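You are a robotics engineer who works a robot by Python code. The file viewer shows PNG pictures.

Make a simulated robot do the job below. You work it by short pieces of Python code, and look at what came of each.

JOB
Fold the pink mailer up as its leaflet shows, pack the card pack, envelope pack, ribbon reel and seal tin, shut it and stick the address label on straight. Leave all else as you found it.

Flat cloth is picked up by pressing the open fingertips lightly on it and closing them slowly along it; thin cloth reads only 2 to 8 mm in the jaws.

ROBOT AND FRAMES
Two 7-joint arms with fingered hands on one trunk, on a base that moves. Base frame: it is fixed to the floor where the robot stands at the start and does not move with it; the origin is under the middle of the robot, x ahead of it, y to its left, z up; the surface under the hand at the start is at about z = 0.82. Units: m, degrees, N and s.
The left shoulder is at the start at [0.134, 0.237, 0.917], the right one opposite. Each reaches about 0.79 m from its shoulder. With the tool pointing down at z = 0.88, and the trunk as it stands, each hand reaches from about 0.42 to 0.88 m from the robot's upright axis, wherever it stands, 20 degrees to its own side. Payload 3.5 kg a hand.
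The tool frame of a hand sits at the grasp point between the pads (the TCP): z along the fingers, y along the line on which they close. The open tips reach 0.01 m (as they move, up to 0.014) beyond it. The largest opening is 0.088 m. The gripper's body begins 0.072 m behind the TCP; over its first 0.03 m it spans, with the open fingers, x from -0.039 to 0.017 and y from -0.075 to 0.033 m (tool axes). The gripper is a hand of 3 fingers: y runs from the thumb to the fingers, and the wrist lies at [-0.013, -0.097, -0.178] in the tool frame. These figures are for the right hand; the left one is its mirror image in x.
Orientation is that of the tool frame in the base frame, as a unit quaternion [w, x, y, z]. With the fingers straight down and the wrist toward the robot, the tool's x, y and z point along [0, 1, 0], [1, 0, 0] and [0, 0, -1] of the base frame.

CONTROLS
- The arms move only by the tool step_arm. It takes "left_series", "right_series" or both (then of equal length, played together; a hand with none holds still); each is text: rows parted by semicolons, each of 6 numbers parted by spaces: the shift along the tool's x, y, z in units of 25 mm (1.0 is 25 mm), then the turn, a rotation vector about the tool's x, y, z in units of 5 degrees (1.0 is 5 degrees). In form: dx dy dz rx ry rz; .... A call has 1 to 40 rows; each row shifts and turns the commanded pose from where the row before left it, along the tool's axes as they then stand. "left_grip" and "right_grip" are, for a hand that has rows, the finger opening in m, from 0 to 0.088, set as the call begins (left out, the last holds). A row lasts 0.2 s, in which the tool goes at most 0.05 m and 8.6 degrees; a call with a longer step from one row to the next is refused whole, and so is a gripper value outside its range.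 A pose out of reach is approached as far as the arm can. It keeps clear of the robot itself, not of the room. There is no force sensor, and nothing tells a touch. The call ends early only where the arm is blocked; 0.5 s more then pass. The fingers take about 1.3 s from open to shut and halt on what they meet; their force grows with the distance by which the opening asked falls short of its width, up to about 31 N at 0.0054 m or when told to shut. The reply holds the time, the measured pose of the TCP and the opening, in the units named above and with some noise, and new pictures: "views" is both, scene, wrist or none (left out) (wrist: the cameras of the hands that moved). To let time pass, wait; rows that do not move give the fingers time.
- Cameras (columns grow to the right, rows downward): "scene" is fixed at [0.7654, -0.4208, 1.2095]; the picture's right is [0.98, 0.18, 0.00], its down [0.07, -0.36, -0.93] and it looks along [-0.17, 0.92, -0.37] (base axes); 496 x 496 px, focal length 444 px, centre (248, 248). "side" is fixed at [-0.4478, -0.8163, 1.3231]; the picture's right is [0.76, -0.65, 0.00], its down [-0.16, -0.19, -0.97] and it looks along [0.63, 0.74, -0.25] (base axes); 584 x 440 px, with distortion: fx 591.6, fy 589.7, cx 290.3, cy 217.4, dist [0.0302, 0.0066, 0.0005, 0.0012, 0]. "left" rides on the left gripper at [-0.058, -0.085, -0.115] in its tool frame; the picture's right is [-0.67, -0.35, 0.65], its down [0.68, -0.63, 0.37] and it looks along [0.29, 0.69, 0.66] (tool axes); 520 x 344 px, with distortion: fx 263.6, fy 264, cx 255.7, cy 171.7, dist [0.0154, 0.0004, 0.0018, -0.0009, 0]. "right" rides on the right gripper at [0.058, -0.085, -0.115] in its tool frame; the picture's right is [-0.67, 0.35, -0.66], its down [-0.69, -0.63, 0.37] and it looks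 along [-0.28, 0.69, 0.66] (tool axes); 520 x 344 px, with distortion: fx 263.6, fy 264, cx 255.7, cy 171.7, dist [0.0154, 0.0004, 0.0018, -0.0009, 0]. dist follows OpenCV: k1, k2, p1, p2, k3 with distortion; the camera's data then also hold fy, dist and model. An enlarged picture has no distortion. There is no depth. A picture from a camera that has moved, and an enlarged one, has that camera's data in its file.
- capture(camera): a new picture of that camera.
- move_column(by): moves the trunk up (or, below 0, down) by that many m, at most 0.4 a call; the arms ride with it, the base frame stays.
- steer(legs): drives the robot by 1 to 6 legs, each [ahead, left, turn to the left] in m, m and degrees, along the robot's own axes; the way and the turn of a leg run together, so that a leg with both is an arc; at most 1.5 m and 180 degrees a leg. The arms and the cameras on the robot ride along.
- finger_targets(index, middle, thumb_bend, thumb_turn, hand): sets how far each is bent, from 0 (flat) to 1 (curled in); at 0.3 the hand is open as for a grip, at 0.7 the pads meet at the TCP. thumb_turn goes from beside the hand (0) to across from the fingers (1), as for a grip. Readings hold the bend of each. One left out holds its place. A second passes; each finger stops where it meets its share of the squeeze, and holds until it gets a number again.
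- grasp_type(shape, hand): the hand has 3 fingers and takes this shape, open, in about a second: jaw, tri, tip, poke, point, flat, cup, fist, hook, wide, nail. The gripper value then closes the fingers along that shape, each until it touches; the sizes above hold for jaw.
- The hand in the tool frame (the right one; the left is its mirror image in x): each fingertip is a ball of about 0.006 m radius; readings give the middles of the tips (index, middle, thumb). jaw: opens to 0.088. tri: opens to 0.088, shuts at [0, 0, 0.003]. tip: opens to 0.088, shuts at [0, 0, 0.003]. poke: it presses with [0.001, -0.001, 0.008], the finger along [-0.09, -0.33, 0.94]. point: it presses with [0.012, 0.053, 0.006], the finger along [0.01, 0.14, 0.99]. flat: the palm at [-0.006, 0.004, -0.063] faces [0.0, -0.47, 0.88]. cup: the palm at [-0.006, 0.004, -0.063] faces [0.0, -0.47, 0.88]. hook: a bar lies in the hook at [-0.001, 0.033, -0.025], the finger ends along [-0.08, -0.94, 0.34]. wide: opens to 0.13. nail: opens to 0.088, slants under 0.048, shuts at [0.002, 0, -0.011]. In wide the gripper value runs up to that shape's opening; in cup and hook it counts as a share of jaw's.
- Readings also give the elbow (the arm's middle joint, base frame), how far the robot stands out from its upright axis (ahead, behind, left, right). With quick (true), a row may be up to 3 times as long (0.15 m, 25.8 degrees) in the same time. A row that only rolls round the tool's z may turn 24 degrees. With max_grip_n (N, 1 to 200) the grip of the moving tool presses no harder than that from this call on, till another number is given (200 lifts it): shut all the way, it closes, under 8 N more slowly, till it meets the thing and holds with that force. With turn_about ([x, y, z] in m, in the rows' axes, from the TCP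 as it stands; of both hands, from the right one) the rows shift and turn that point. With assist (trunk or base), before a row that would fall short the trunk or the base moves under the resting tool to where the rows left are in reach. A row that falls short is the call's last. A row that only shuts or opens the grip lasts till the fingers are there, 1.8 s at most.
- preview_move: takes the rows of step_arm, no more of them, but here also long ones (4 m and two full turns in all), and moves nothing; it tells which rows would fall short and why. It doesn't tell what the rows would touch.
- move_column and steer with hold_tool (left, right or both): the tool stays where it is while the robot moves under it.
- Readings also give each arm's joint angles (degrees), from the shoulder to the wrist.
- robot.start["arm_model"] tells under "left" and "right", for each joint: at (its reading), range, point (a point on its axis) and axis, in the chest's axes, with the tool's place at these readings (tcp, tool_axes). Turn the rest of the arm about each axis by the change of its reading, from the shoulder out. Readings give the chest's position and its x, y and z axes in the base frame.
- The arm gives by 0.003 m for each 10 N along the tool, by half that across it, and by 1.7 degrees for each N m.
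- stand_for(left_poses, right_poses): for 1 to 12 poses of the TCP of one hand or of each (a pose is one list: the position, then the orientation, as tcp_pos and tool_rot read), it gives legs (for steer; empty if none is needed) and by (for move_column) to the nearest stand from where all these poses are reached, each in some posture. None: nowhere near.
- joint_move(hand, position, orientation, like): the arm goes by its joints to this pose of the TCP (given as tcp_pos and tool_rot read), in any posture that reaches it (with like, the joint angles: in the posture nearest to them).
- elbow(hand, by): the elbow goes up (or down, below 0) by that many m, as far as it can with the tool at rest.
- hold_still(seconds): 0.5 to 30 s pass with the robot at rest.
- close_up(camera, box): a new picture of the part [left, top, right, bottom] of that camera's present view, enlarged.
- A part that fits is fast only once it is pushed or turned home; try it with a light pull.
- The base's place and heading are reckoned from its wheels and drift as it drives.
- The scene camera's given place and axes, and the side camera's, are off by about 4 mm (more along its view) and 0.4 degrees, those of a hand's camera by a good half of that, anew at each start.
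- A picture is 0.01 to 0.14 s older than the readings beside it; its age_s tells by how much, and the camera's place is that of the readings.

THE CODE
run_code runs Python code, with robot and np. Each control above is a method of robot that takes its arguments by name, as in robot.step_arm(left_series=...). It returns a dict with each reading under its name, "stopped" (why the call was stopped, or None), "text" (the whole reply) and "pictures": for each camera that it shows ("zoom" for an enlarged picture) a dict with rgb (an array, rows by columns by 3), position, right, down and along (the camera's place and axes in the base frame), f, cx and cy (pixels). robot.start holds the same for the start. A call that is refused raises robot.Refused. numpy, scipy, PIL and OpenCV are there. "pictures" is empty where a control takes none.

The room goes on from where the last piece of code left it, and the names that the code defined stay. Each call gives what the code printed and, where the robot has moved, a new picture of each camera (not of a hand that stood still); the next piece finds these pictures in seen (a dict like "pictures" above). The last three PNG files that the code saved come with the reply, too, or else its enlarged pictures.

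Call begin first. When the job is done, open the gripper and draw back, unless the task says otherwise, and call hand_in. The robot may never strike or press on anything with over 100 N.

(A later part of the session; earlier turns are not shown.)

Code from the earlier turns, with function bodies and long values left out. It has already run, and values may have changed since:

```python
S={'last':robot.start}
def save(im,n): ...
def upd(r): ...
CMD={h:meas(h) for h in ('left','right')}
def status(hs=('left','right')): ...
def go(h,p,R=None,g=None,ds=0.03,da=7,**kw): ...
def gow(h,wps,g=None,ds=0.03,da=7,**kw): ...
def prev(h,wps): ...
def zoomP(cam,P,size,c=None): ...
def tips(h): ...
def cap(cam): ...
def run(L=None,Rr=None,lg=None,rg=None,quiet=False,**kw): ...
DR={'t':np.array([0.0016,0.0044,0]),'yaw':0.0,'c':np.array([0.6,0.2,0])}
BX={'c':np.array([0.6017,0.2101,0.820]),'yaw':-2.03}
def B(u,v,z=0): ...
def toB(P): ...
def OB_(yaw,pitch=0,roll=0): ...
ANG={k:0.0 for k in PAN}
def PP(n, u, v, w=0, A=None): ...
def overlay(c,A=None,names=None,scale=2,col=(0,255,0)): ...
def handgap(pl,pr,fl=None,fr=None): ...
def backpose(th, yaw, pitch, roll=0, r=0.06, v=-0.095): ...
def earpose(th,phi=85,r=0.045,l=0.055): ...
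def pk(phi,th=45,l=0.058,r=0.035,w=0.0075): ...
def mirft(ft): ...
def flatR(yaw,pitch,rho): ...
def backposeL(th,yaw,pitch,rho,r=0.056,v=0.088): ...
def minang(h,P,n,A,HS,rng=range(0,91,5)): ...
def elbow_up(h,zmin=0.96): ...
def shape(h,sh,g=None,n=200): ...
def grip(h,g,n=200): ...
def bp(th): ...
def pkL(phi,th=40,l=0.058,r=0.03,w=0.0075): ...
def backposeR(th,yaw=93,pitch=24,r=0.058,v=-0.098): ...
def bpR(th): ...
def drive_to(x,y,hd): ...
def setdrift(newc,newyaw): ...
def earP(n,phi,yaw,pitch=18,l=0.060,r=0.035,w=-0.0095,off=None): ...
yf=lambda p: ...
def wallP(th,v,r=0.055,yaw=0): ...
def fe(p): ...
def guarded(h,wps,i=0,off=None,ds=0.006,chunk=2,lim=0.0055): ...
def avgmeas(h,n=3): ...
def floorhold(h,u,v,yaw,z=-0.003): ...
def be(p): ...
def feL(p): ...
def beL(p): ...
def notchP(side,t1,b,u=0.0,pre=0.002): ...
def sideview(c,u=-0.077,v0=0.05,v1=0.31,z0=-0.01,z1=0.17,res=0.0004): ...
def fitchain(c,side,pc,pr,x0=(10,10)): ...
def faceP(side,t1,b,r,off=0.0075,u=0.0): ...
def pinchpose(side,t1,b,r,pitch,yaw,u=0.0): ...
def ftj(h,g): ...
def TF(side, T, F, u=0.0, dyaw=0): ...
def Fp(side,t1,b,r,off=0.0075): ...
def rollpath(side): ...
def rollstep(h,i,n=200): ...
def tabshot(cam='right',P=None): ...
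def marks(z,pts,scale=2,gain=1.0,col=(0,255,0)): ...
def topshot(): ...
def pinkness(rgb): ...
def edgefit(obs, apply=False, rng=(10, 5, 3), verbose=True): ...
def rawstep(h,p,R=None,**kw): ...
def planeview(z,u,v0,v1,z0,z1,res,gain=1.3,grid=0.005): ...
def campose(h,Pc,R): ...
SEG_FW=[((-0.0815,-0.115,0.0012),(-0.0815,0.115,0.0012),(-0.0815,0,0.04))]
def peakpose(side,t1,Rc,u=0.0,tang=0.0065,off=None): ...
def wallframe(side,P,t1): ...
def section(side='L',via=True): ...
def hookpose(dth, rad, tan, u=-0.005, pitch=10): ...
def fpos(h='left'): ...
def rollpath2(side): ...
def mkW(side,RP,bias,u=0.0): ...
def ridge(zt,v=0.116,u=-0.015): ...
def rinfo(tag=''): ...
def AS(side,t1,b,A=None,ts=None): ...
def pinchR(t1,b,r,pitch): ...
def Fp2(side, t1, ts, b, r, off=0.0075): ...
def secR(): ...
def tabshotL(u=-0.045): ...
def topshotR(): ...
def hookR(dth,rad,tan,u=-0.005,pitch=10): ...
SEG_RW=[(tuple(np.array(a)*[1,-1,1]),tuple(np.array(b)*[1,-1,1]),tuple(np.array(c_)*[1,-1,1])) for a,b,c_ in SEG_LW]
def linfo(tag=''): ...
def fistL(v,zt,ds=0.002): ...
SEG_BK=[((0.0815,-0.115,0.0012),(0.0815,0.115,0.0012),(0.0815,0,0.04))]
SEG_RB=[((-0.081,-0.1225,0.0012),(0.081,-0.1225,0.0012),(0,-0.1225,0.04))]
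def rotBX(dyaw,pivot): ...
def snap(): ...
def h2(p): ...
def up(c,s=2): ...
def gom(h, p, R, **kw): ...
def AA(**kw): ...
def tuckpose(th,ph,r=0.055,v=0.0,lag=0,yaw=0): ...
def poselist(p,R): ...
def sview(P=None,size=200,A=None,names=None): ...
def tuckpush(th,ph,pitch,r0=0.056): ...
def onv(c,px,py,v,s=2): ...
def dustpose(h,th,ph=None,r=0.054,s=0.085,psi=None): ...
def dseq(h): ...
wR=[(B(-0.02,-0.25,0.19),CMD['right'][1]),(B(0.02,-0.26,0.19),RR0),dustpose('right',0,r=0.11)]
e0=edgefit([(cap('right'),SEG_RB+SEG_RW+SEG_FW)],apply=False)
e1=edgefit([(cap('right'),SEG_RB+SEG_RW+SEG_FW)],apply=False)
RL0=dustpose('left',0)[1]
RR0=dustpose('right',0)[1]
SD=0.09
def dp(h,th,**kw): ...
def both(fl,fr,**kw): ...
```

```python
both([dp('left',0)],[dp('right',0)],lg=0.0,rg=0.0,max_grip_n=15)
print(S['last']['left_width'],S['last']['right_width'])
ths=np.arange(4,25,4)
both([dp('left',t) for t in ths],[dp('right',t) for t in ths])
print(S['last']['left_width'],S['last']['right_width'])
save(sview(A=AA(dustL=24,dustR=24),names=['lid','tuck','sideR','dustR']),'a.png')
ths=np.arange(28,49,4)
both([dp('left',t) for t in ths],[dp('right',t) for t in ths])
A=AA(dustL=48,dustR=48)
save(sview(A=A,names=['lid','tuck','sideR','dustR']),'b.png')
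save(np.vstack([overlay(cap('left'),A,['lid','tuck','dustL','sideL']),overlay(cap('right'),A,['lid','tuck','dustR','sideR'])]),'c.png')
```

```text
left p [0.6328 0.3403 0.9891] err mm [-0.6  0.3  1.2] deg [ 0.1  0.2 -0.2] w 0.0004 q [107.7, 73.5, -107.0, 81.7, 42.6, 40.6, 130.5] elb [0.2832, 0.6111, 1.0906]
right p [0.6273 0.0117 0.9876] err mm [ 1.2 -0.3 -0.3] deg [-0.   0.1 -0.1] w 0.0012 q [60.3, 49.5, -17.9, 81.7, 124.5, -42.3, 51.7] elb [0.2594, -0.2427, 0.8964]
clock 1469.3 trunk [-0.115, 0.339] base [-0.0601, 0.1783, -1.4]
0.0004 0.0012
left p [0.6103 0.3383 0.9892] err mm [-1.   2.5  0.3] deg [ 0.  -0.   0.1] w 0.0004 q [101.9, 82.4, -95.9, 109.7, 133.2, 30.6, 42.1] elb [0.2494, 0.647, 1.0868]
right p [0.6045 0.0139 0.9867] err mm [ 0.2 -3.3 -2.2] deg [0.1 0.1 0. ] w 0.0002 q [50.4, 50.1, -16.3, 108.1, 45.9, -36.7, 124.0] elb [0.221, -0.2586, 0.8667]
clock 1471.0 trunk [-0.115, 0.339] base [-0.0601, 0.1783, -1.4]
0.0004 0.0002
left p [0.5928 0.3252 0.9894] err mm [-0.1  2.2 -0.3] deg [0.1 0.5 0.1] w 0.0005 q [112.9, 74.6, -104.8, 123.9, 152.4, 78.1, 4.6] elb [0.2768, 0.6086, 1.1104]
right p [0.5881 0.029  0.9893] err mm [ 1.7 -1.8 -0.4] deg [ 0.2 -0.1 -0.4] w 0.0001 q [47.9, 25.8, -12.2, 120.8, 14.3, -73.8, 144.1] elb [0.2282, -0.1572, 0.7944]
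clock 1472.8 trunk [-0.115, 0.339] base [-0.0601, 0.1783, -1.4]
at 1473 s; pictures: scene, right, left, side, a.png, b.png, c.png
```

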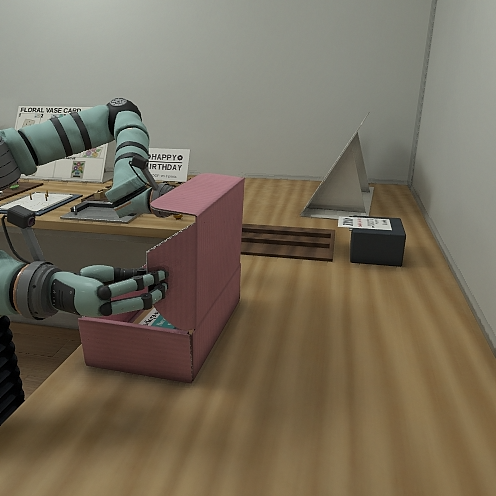

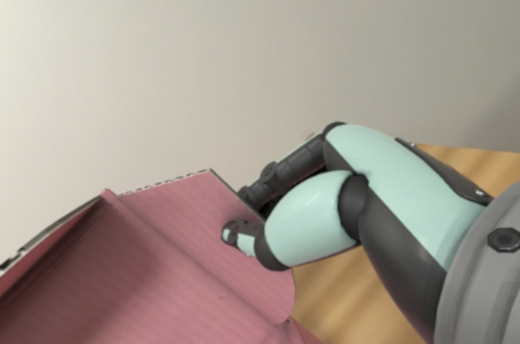

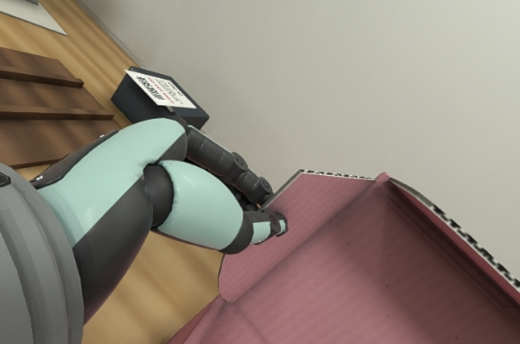

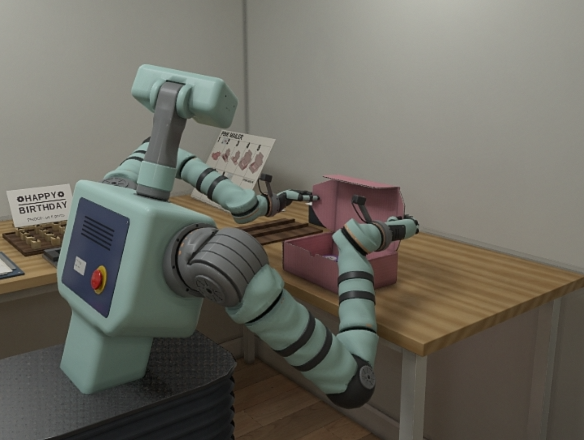

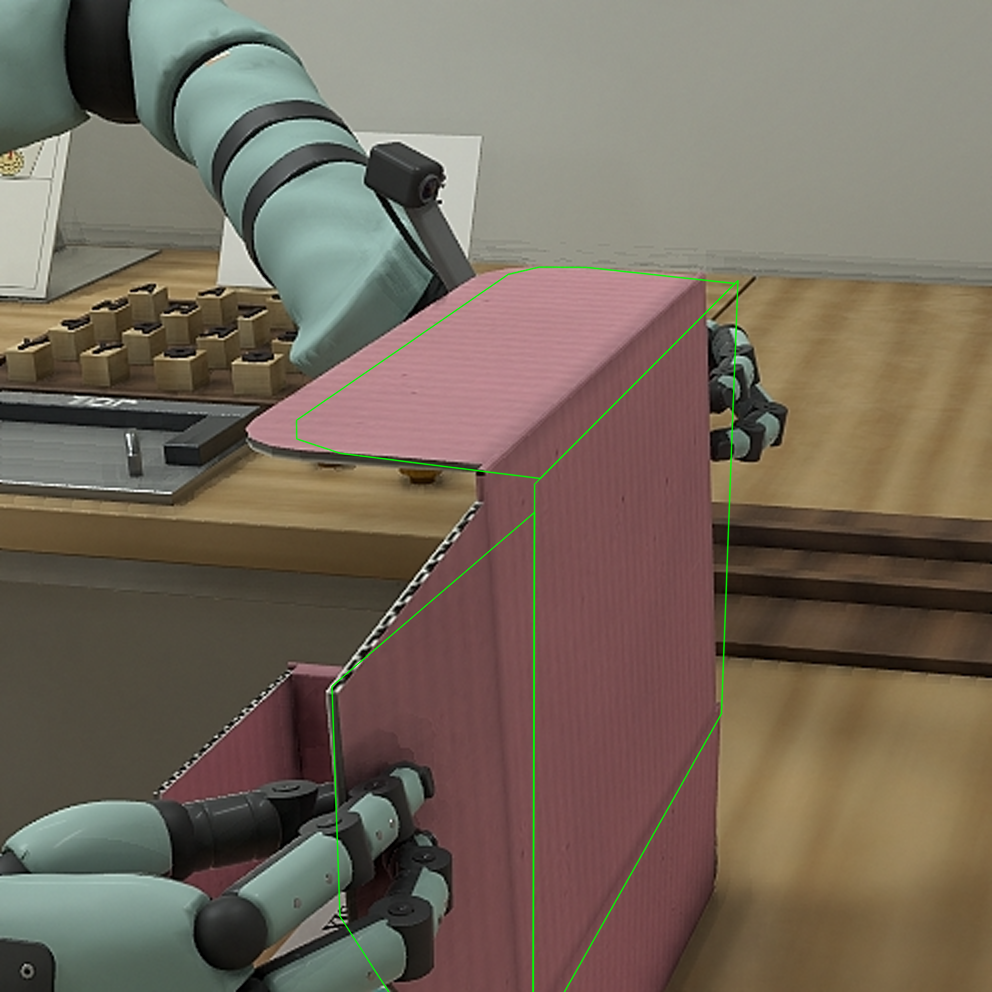

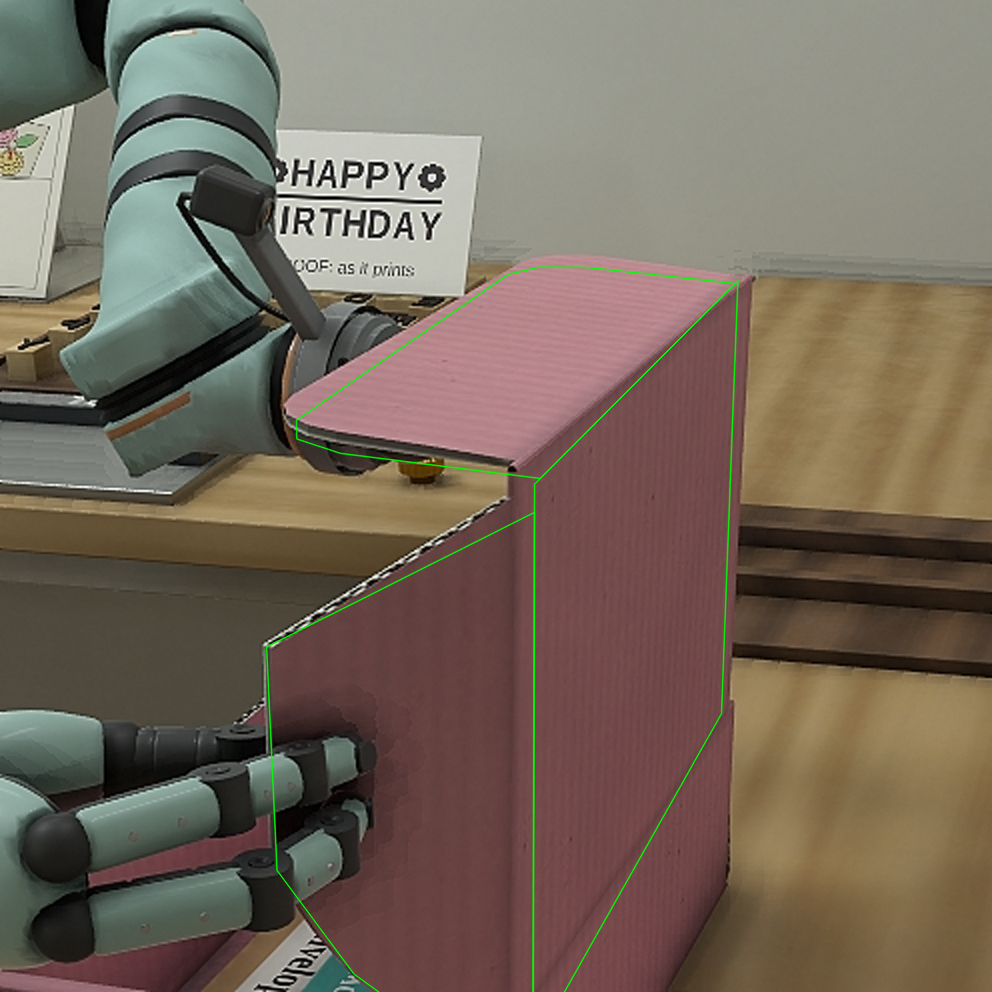

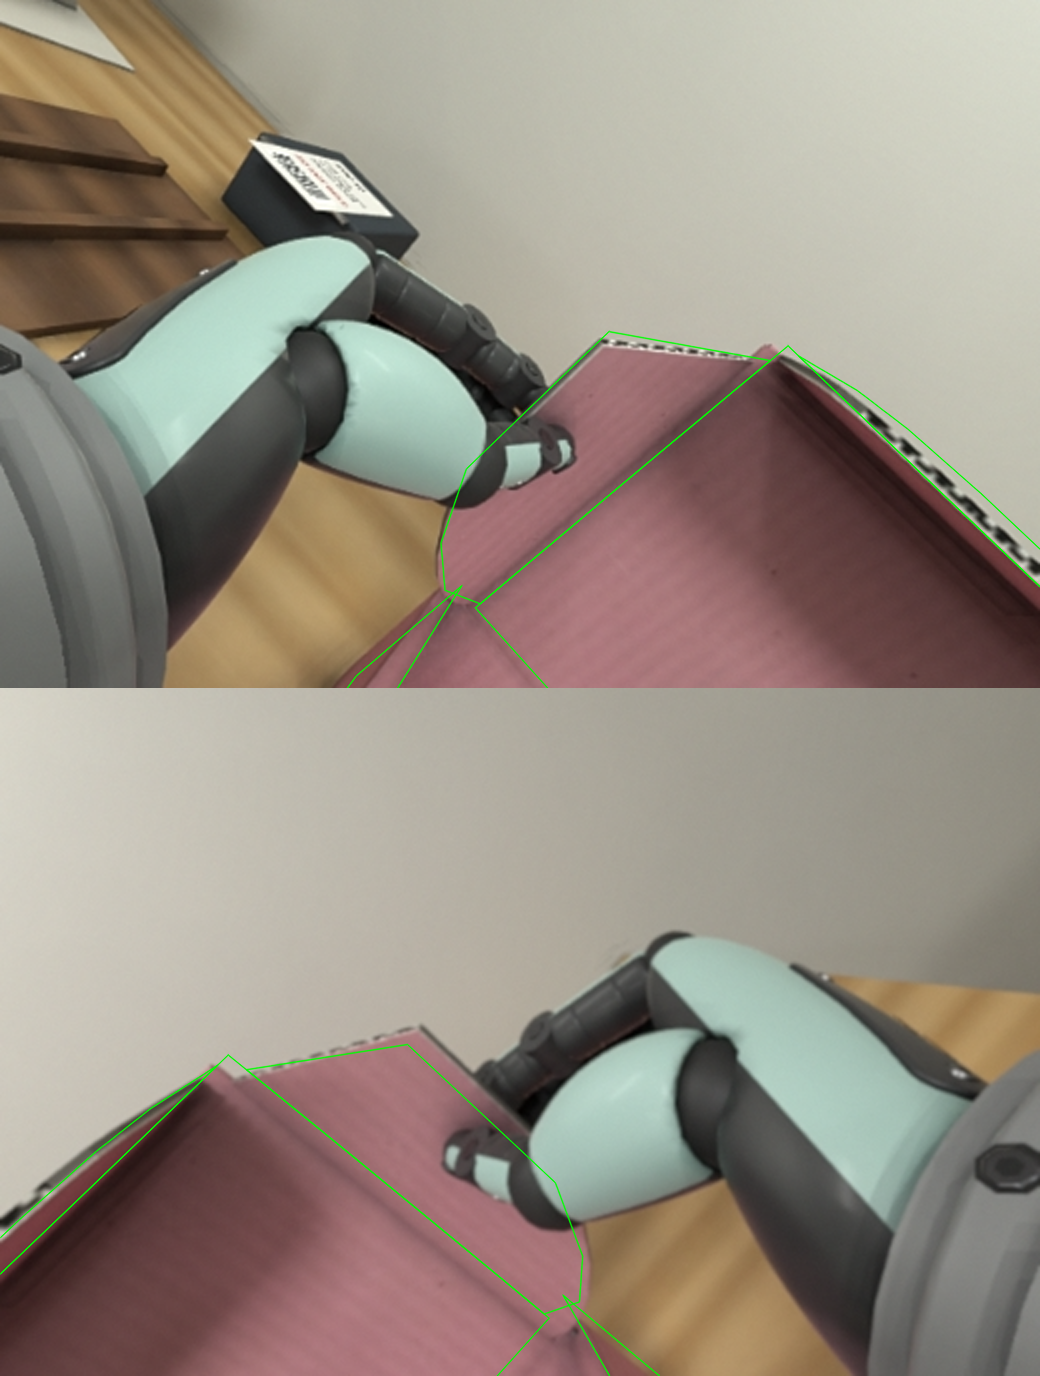

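```python
zs=zoomP('scene',B(0.0,-0.05,0.04),200)
e=edgefit([(zs,SEG_BK+SEG_RB+SEG_RW)],apply=True,rng=(16,16,6)); print(BX)
save(overlay(zs,AA(dustL=58,dustR=35),['lid','back','sideR','front','sideL','dustR']),'a.png')
def flapstate(h,ph=None):
    ph=ANG['lid'] if ph is None else ph
    sg=1 if h=='left' else -1
    t=tips(h); P=((t[0]+t[1])/2+t[2])/2 if S['last'][h+'_width']<0.01 else (t[0]+t[1])/2
    q=toB(P); f=np.radians(ph); d=np.array([q[0]-0.08,q[2]-0.078])
    s=-d[0]*np.sin(f)+d[1]*np.cos(f); n=-d[0]*np.cos(f)-d[1]*np.sin(f); w=sg*q[1]-0.11
    return round(np.degrees(np.arctan2(n,w)),1),round(np.hypot(n,w),4),round(s,4)
for ph in (-5,-4,-2.5,0): print(ph,flapstate('left',ph),flapstate('right',ph))
```

```text
edgefit n 60 shift mm [-9.1  8.8] dyaw -2.51 med res 0.38
{'c': array([0.5367, 0.1867, 0.82  ]), 'yaw': np.float64(-3.7724847823696748)}
{'c': array([0.5367, 0.1867, 0.82  ]), 'yaw': np.float64(-3.7724847823696748)}
-5 (np.float64(52.8), np.float64(0.0494), np.float64(0.0877)) (np.float64(31.5), np.float64(0.0482), np.float64(0.0896))
-4 (np.float64(51.7), np.float64(0.0482), np.float64(0.0884)) (np.float64(29.8), np.float64(0.0474), np.float64(0.0901))
-2.5 (np.float64(49.9), np.float64(0.0464), np.float64(0.0894)) (np.float64(27.3), np.float64(0.0463), np.float64(0.0906))
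0 (np.float64(46.5), np.float64(0.0435), np.float64(0.0908)) (np.float64(22.8), np.float64(0.0446), np.float64(0.0915))
at 1473 s; pictures: a.png
```

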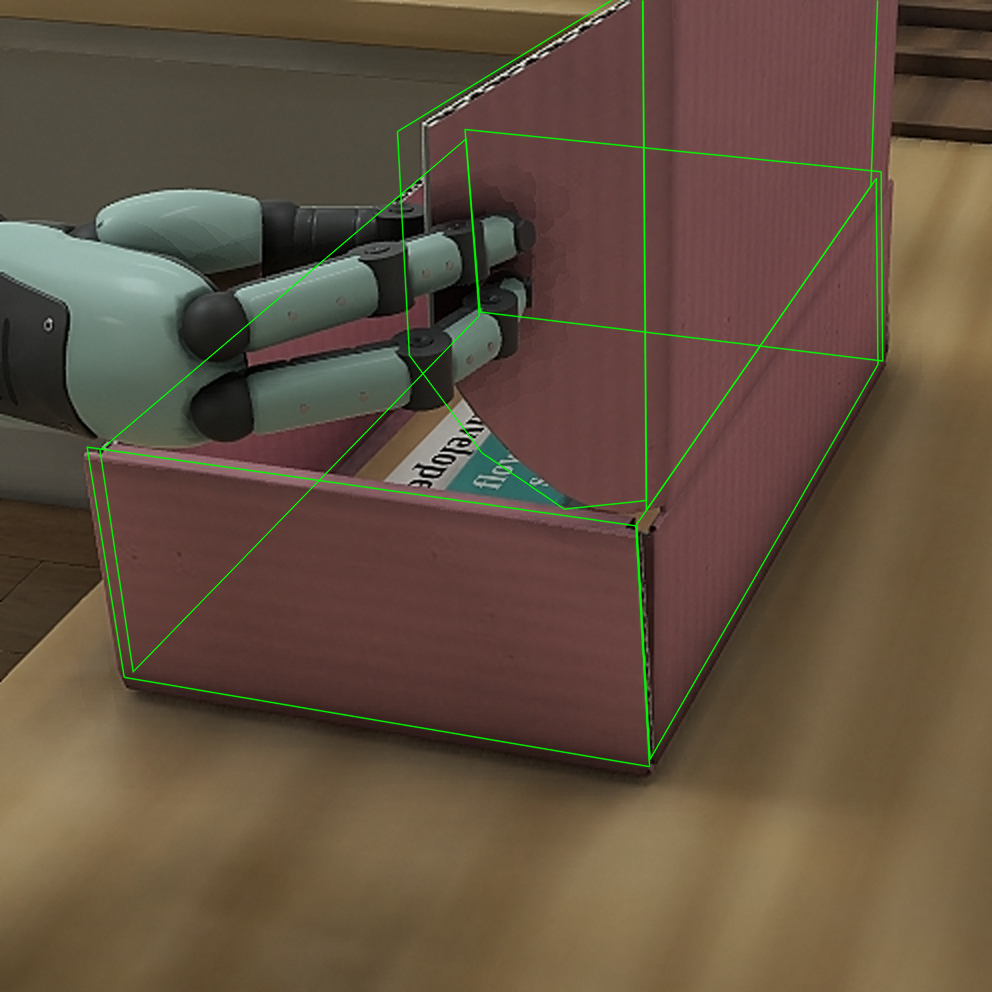

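```python
ANG['lid']=-5.5
def pose_state(h):
    sg=1 if h=='left' else -1
    P,R=CMD[h]; q=toB(P); f=np.radians(ANG['lid']); d=np.array([q[0]-0.08,q[2]-0.078])
    s=-d[0]*np.sin(f)+d[1]*np.cos(f); n=-d[0]*np.cos(f)-d[1]*np.sin(f); w=sg*q[1]-0.11
    zb=toB(P+R[:,2])-q
    return np.degrees(np.arctan2(n,w)),np.hypot(n,w),s,np.degrees(np.arctan2(zb[0],-sg*zb[1]))
sl,sr=pose_state('left'),pose_state('right'); print(np.round(sl,4),np.round(sr,4))
def dp2(h,th,r,s,psi):
    P,_=dustpose(h,th,r=r,s=s); _,R=dustpose(h,th,ph=-3.5,psi=psi); return P,R
n=6
Ls=[dp2('left',sl[0],sl[1],sl[2]-0.0015,sl[3])]*(n+1)
Rs=[dp2('right',sr[0]+(sl[0]-sr[0])*k/n,sr[1],sr[2]-0.0015,sr[3]+(sl[0]-sr[3])*k/n) for k in range(n+1)]
both(Ls,Rs)
zs=zoomP('scene',B(0.0,-0.05,0.04),200)
e=edgefit([(zs,SEG_BK+SEG_RB+SEG_RW)],apply=False,rng=(10,10,4))
print(flapstate('left'),flapstate('right'))
A=AA(dustL=54,dustR=54)
save(sview(A=A,names=['lid','tuck','sideR','dustR']),'b.png')
save(np.vstack([overlay(cap('left'),A,['lid','tuck','dustL','sideL']),overlay(cap('right'),A,['lid','tuck','dustR','sideR'])]),'c.png')
```

```text
[54.4711  0.0511  0.0881 50.4795] [34.2839  0.0512  0.0893 45.4663]
left p [0.5902 0.3244 0.9902] err mm [-2.6  1.4  2. ] deg [-0.1  0.2  0.2] w 0.0002 q [113.1, 74.6, -104.8, 124.0, 153.5, 77.9, 4.3] elb [0.2801, 0.6105, 1.1125]
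right p [0.5749 0.0405 0.9895] err mm [ 0.5 -3.7  0.1] deg [-0.  -0.3 -0.2] w 0.0 q [49.2, 17.6, -15.6, 122.3, 3.9, -86.3, 148.8] elb [0.2323, -0.1106, 0.7838]
clock 1474.7 trunk [-0.115, 0.339] base [-0.0601, 0.1783, -1.4]
edgefit n 61 shift mm [0.  0.9] dyaw -0.08 med res 0.32
(np.float64(55.6), np.float64(0.0516), np.float64(0.0878)) (np.float64(52.5), np.float64(0.0498), np.float64(0.0881))
at 1475 s; pictures: scene, right, side, b.png, c.png
```

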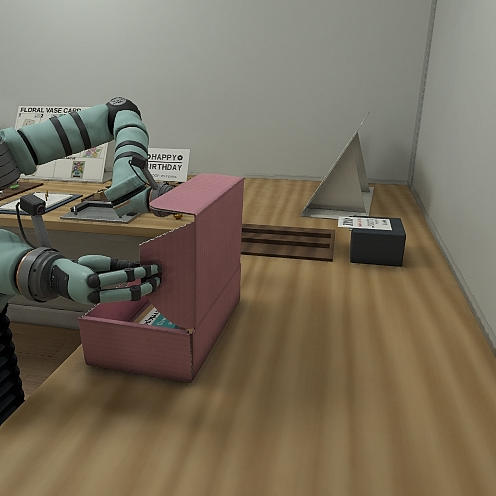

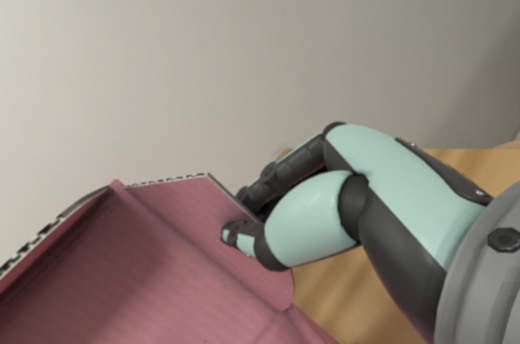

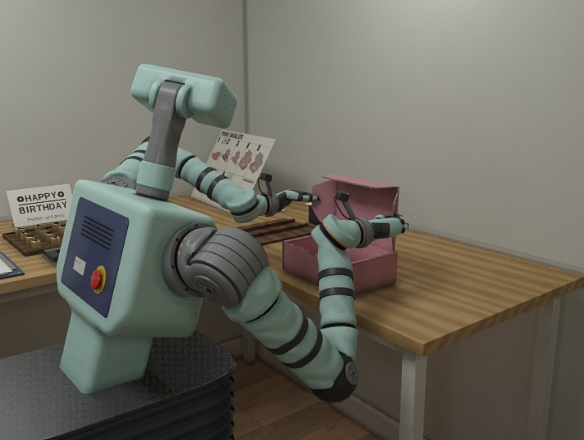

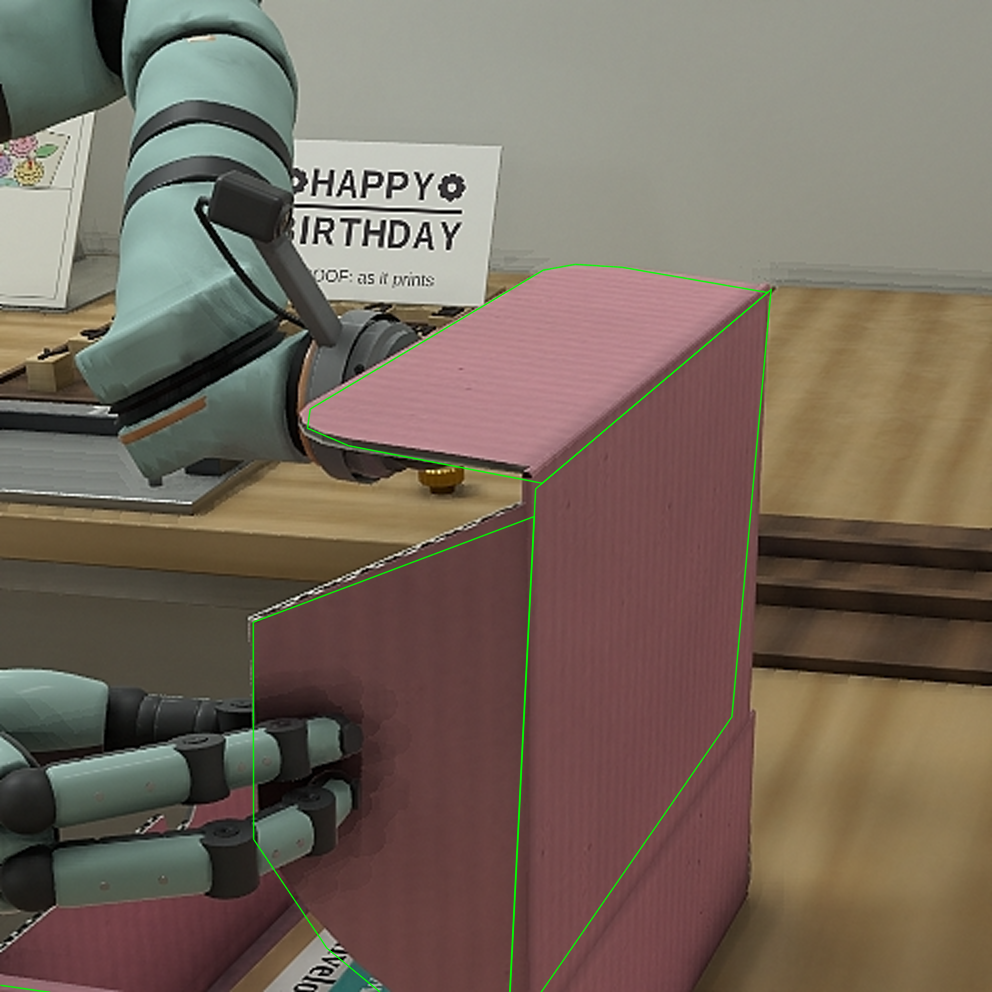

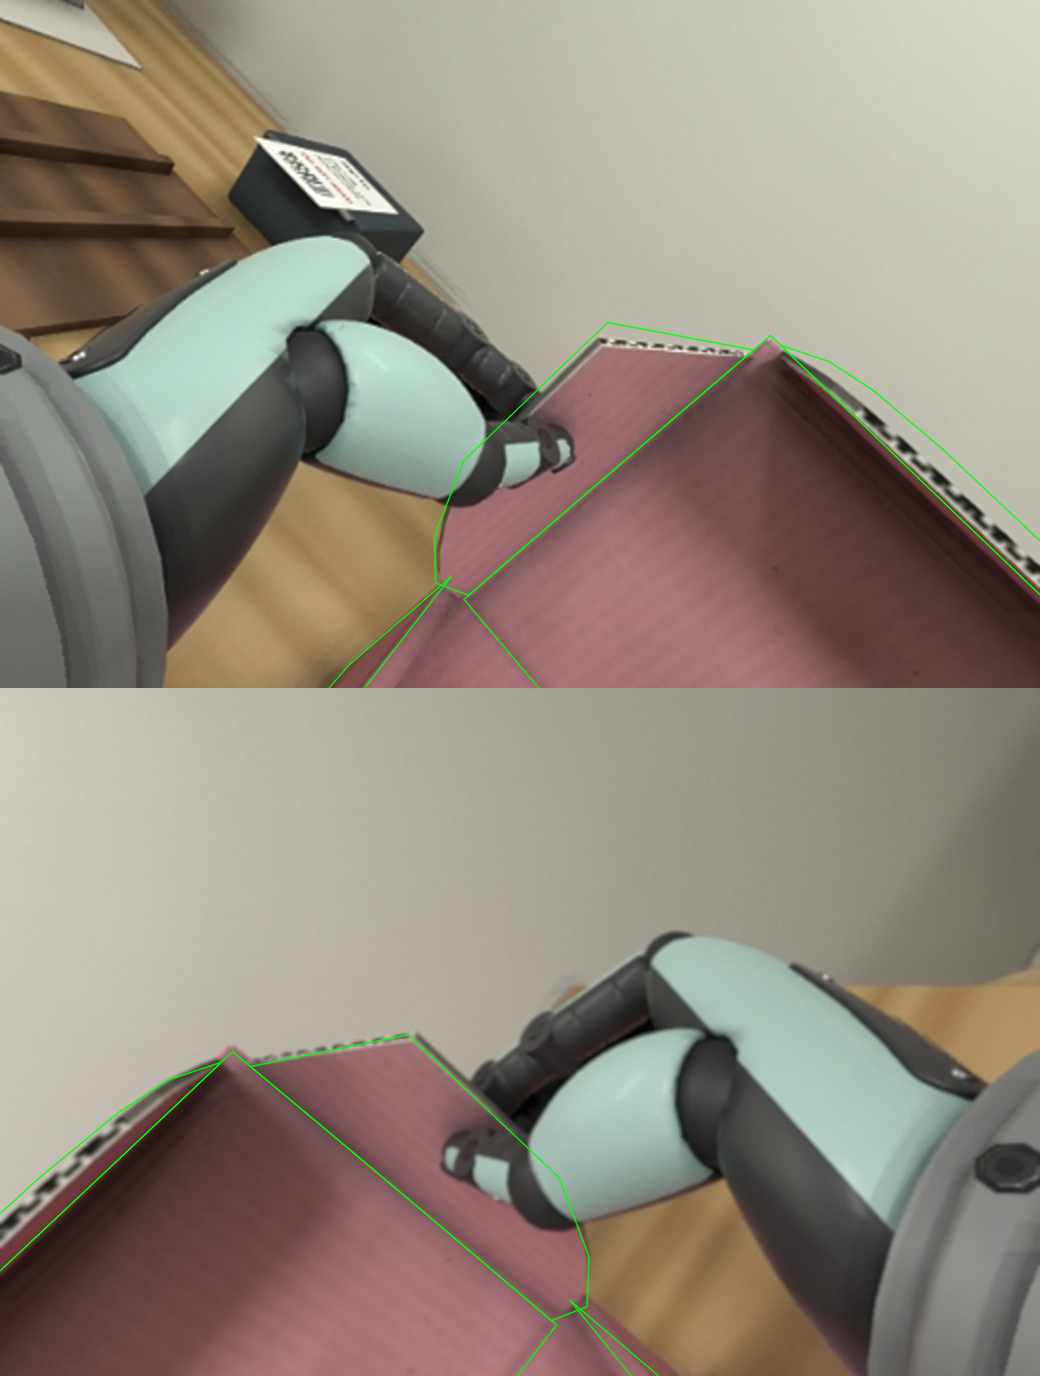

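```python
n=5
Ls=[dp2('left',54.5+(74-54.5)*k/n,sl[1],sl[2]-0.0015,sl[3]+(66-sl[3])*k/n) for k in range(1,n+1)]
Rs=[dp2('right',54.5+(74-54.5)*k/n,sr[1],sr[2]-0.0015,54.5+(66-54.5)*k/n) for k in range(1,n+1)]
prev('left',Ls+[dp2('left',118,0.047,0.087,62)]); prev('right',Rs+[dp2('right',118,0.047,0.087,62)])
print(handgap(dp2('left',118,0.047,0.087,62),dp2('right',118,0.047,0.087,62)))
both(Ls,Rs)
print(flapstate('left'),flapstate('right'))
A=AA(dustL=74,dustR=74)
save(sview(A=A,names=['lid','tuck','sideR','dustR']),'a.png')
```

```text
every row is in reach
left fingertips at the last pose, as now bent (base frame): [[0.595, 0.274, 0.992], [0.594, 0.274, 0.982], [0.588, 0.266, 0.991]]
every row is in reach
right fingertips at the last pose, as now bent (base frame): [[0.583, 0.094, 0.994], [0.582, 0.093, 0.98], [0.577, 0.103, 0.989]]
(82, 'wrist', 'wrist')
left p [0.5824 0.3086 0.9905] err mm [-1.8  0.7  1.6] deg [ 0.4  0.2 -0.2] w 0.0 q [118.2, 62.3, -106.5, 124.1, 152.8, 110.4, -9.2] elb [0.3199, 0.5575, 1.1234]
right p [0.5659 0.0573 0.9904] err mm [-2.  -3.   0.3] deg [ 0.5 -0.5 -0.5] w 0.0 q [51.8, 8.0, -20.5, 118.7, -11.2, -97.2, 155.2] elb [0.2377, -0.0599, 0.7807]
clock 1476.1 trunk [-0.115, 0.339] base [-0.0601, 0.1783, -1.4]
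(np.float64(74.5), np.float64(0.0509), np.float64(0.0877)) (np.float64(73.9), np.float64(0.0513), np.float64(0.0881))
at 1476 s; pictures: scene, right, left, side, a.png
```

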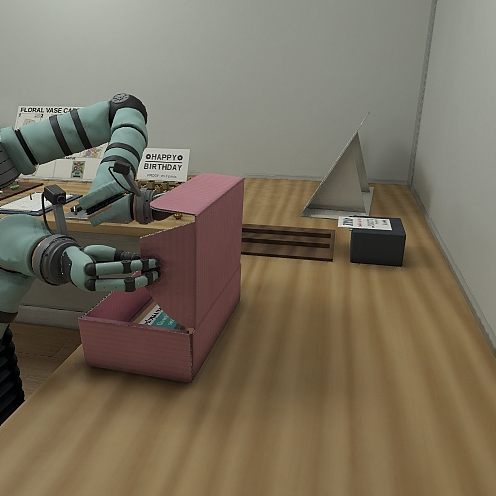

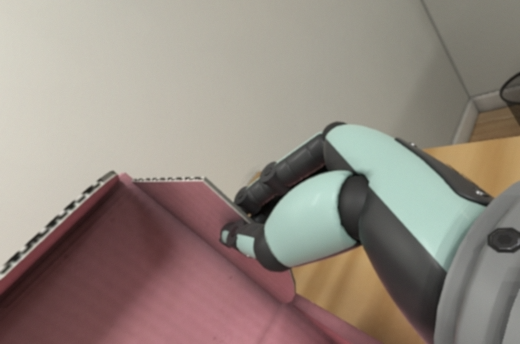

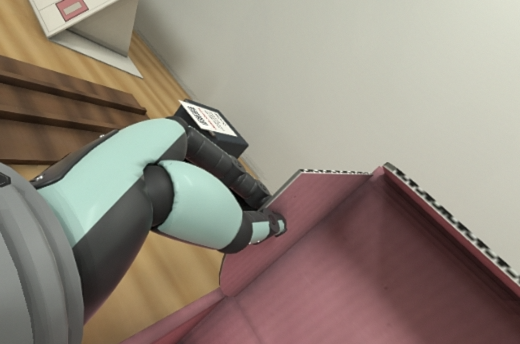

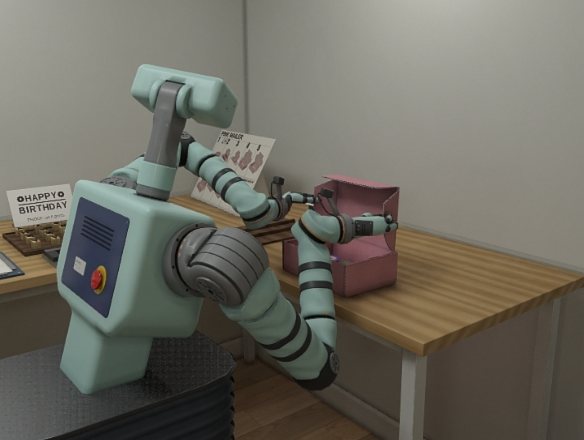

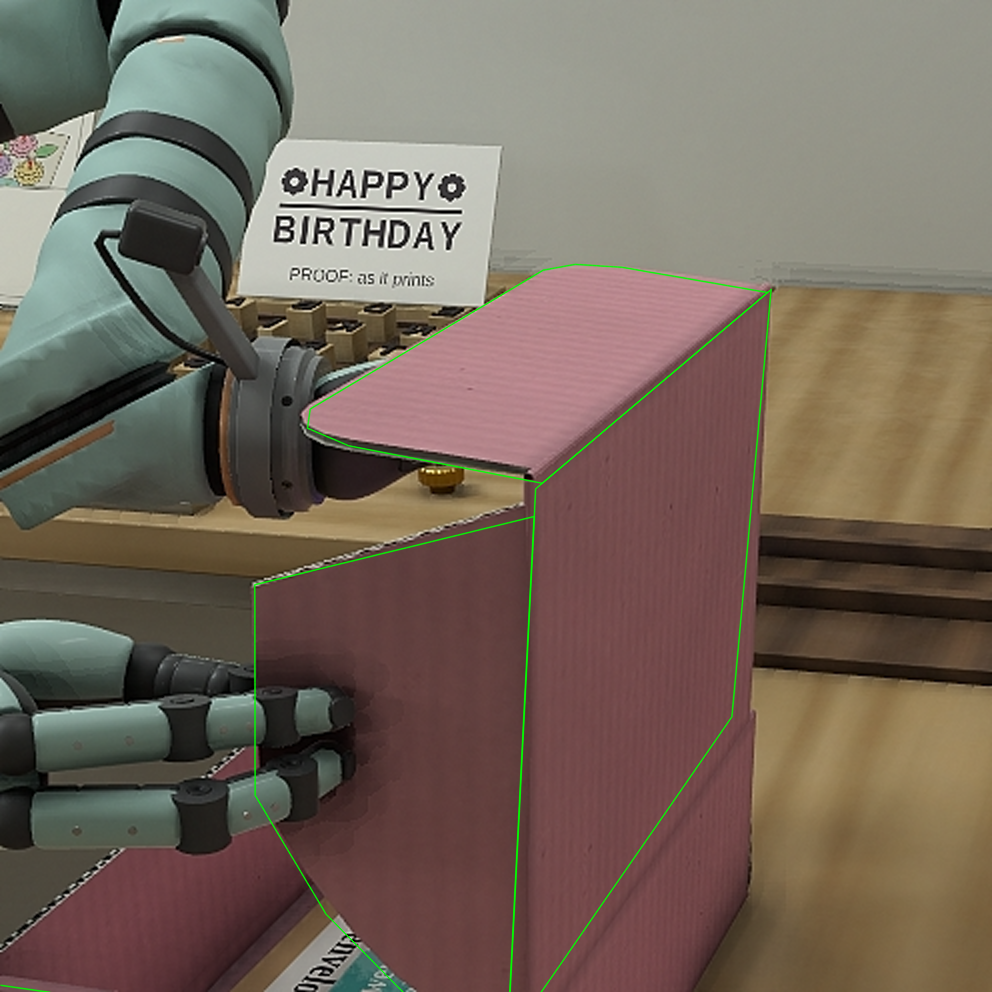

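```python
for h in ('left','right'):
    r=robot.finger_targets(thumb_bend=0.4,hand=h); upd(r)
OF={h:(np.array(S['last'][h+'_fingertips'][0])+np.array(S['last'][h+'_fingertips'][1]))/2 for h in ('left','right')}
print(OF,flapstate('left'),flapstate('right'))
def dpush(h,th,psi=66,r0=0.0515,s=0.0872):
    sg=1 if h=='left' else -1; n='dustL' if h=='left' else 'dustR'
    rel=np.radians(th-74)
    P=PP(n,0.155+s,sg*(0.11+r0-0.006*rel),-0.0055,AA(**{n:th}))
    _,R=dustpose(h,th,ph=-3.5,psi=psi)
    return P-R@np.array([0,OF[h][1],OF[h][2]]),R
for h in ('left','right'): print(toB(dpush(h,74)[0]),toB(CMD[h][0]))
```

```text
{'left': array([0.0021, 0.0062, 0.0037]), 'right': array([-0.0006,  0.0037,  0.0035])} (np.float64(66.7), np.float64(0.0475), np.float64(0.0847)) (np.float64(68.0), np.float64(0.0474), np.float64(0.0878))
[0.0347 0.1253 0.1698] [0.0394 0.1241 0.1689]
[ 0.0359 -0.1275  0.1697] [ 0.0394 -0.1241  0.1701]
at 1479 s; pictures: scene, right, left, side
```

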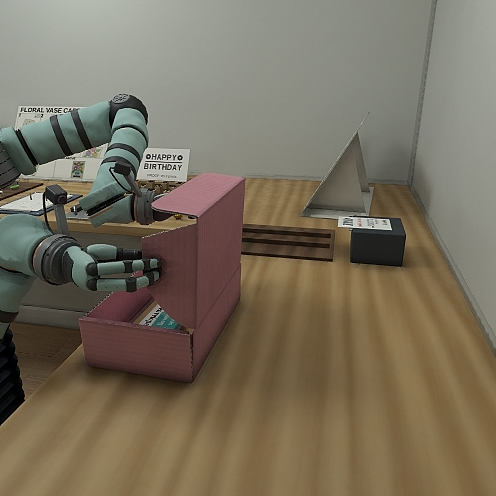

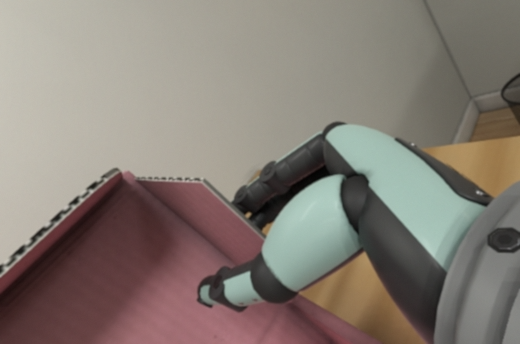

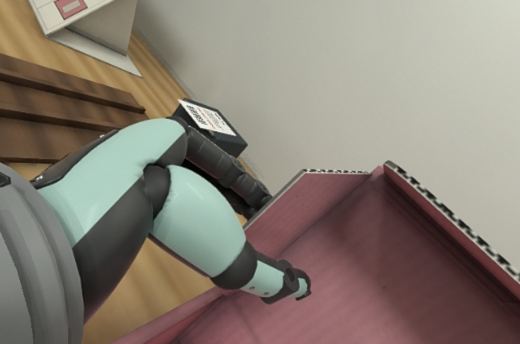

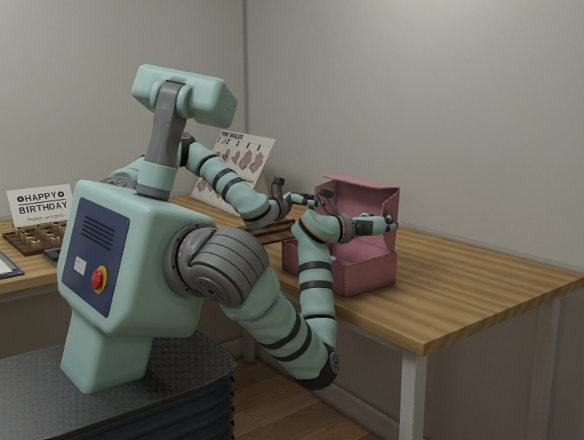

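```python
ths=[79,84,89,94,99,103]
both([dpush('left',t,r0=0.0475) for t in ths],[dpush('right',t,r0=0.0475) for t in ths])
print(flapstate('left'),flapstate('right'))
A=AA(dustL=100,dustR=100)
save(sview(A=A,names=['lid','tuck','sideR','dustR']),'a.png')
ths=[107,111,115,119,122]
both([dpush('left',t,r0=0.0475) for t in ths],[dpush('right',t,r0=0.0475) for t in ths])
print(flapstate('left'),flapstate('right'))
A=AA(dustL=118,dustR=118)
save(sview(A=A,names=['lid','tuck','sideR','dustR']),'b.png')
save(np.vstack([overlay(cap('left'),A,['lid','tuck','dustL','sideL']),overlay(cap('right'),A,['lid','tuck','dustR','sideR'])]),'c.png')
```

```text
left p [0.5818 0.2858 0.9902] err mm [0.4 0.6 0.8] deg [ 0.1 -0.2 -0.2] w 0.0311 q [120.5, 57.3, -107.6, 122.6, 153.5, 114.1, -9.0] elb [0.3298, 0.5307, 1.1296]
right p [0.5698 0.0804 0.9886] err mm [ 0.7 -0.6 -0.8] deg [ 0.2  0.2 -0.3] w 0.0283 q [53.4, 5.6, -22.5, 116.1, -13.1, -98.0, 156.4] elb [0.2414, -0.0434, 0.7813]
clock 1480.2 trunk [-0.115, 0.339] base [-0.0601, 0.1783, -1.4]
(np.float64(95.2), np.float64(0.0444), np.float64(0.0859)) (np.float64(95.3), np.float64(0.044), np.float64(0.0859))
left p [0.5853 0.2724 0.9902] err mm [-0.8  0.8  1.3] deg [ 0.1 -0.2 -0.2] w 0.0316 q [118.0, 54.8, -105.1, 119.8, 153.0, 114.6, -10.7] elb [0.3379, 0.5218, 1.1232]
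right p [0.575  0.0937 0.9881] err mm [-0.6 -0.1 -0.7] deg [ 0.2 -0.1 -0.2] w 0.0274 q [54.0, 4.5, -23.6, 112.9, -15.0, -96.9, 157.8] elb [0.2397, -0.036, 0.7911]
clock 1481.7 trunk [-0.115, 0.339] base [-0.0601, 0.1783, -1.4]
(np.float64(113.1), np.float64(0.0428), np.float64(0.0861)) (np.float64(113.3), np.float64(0.0428), np.float64(0.0856))
at 1482 s; pictures: scene, right, left, side, a.png, b.png, c.png
```

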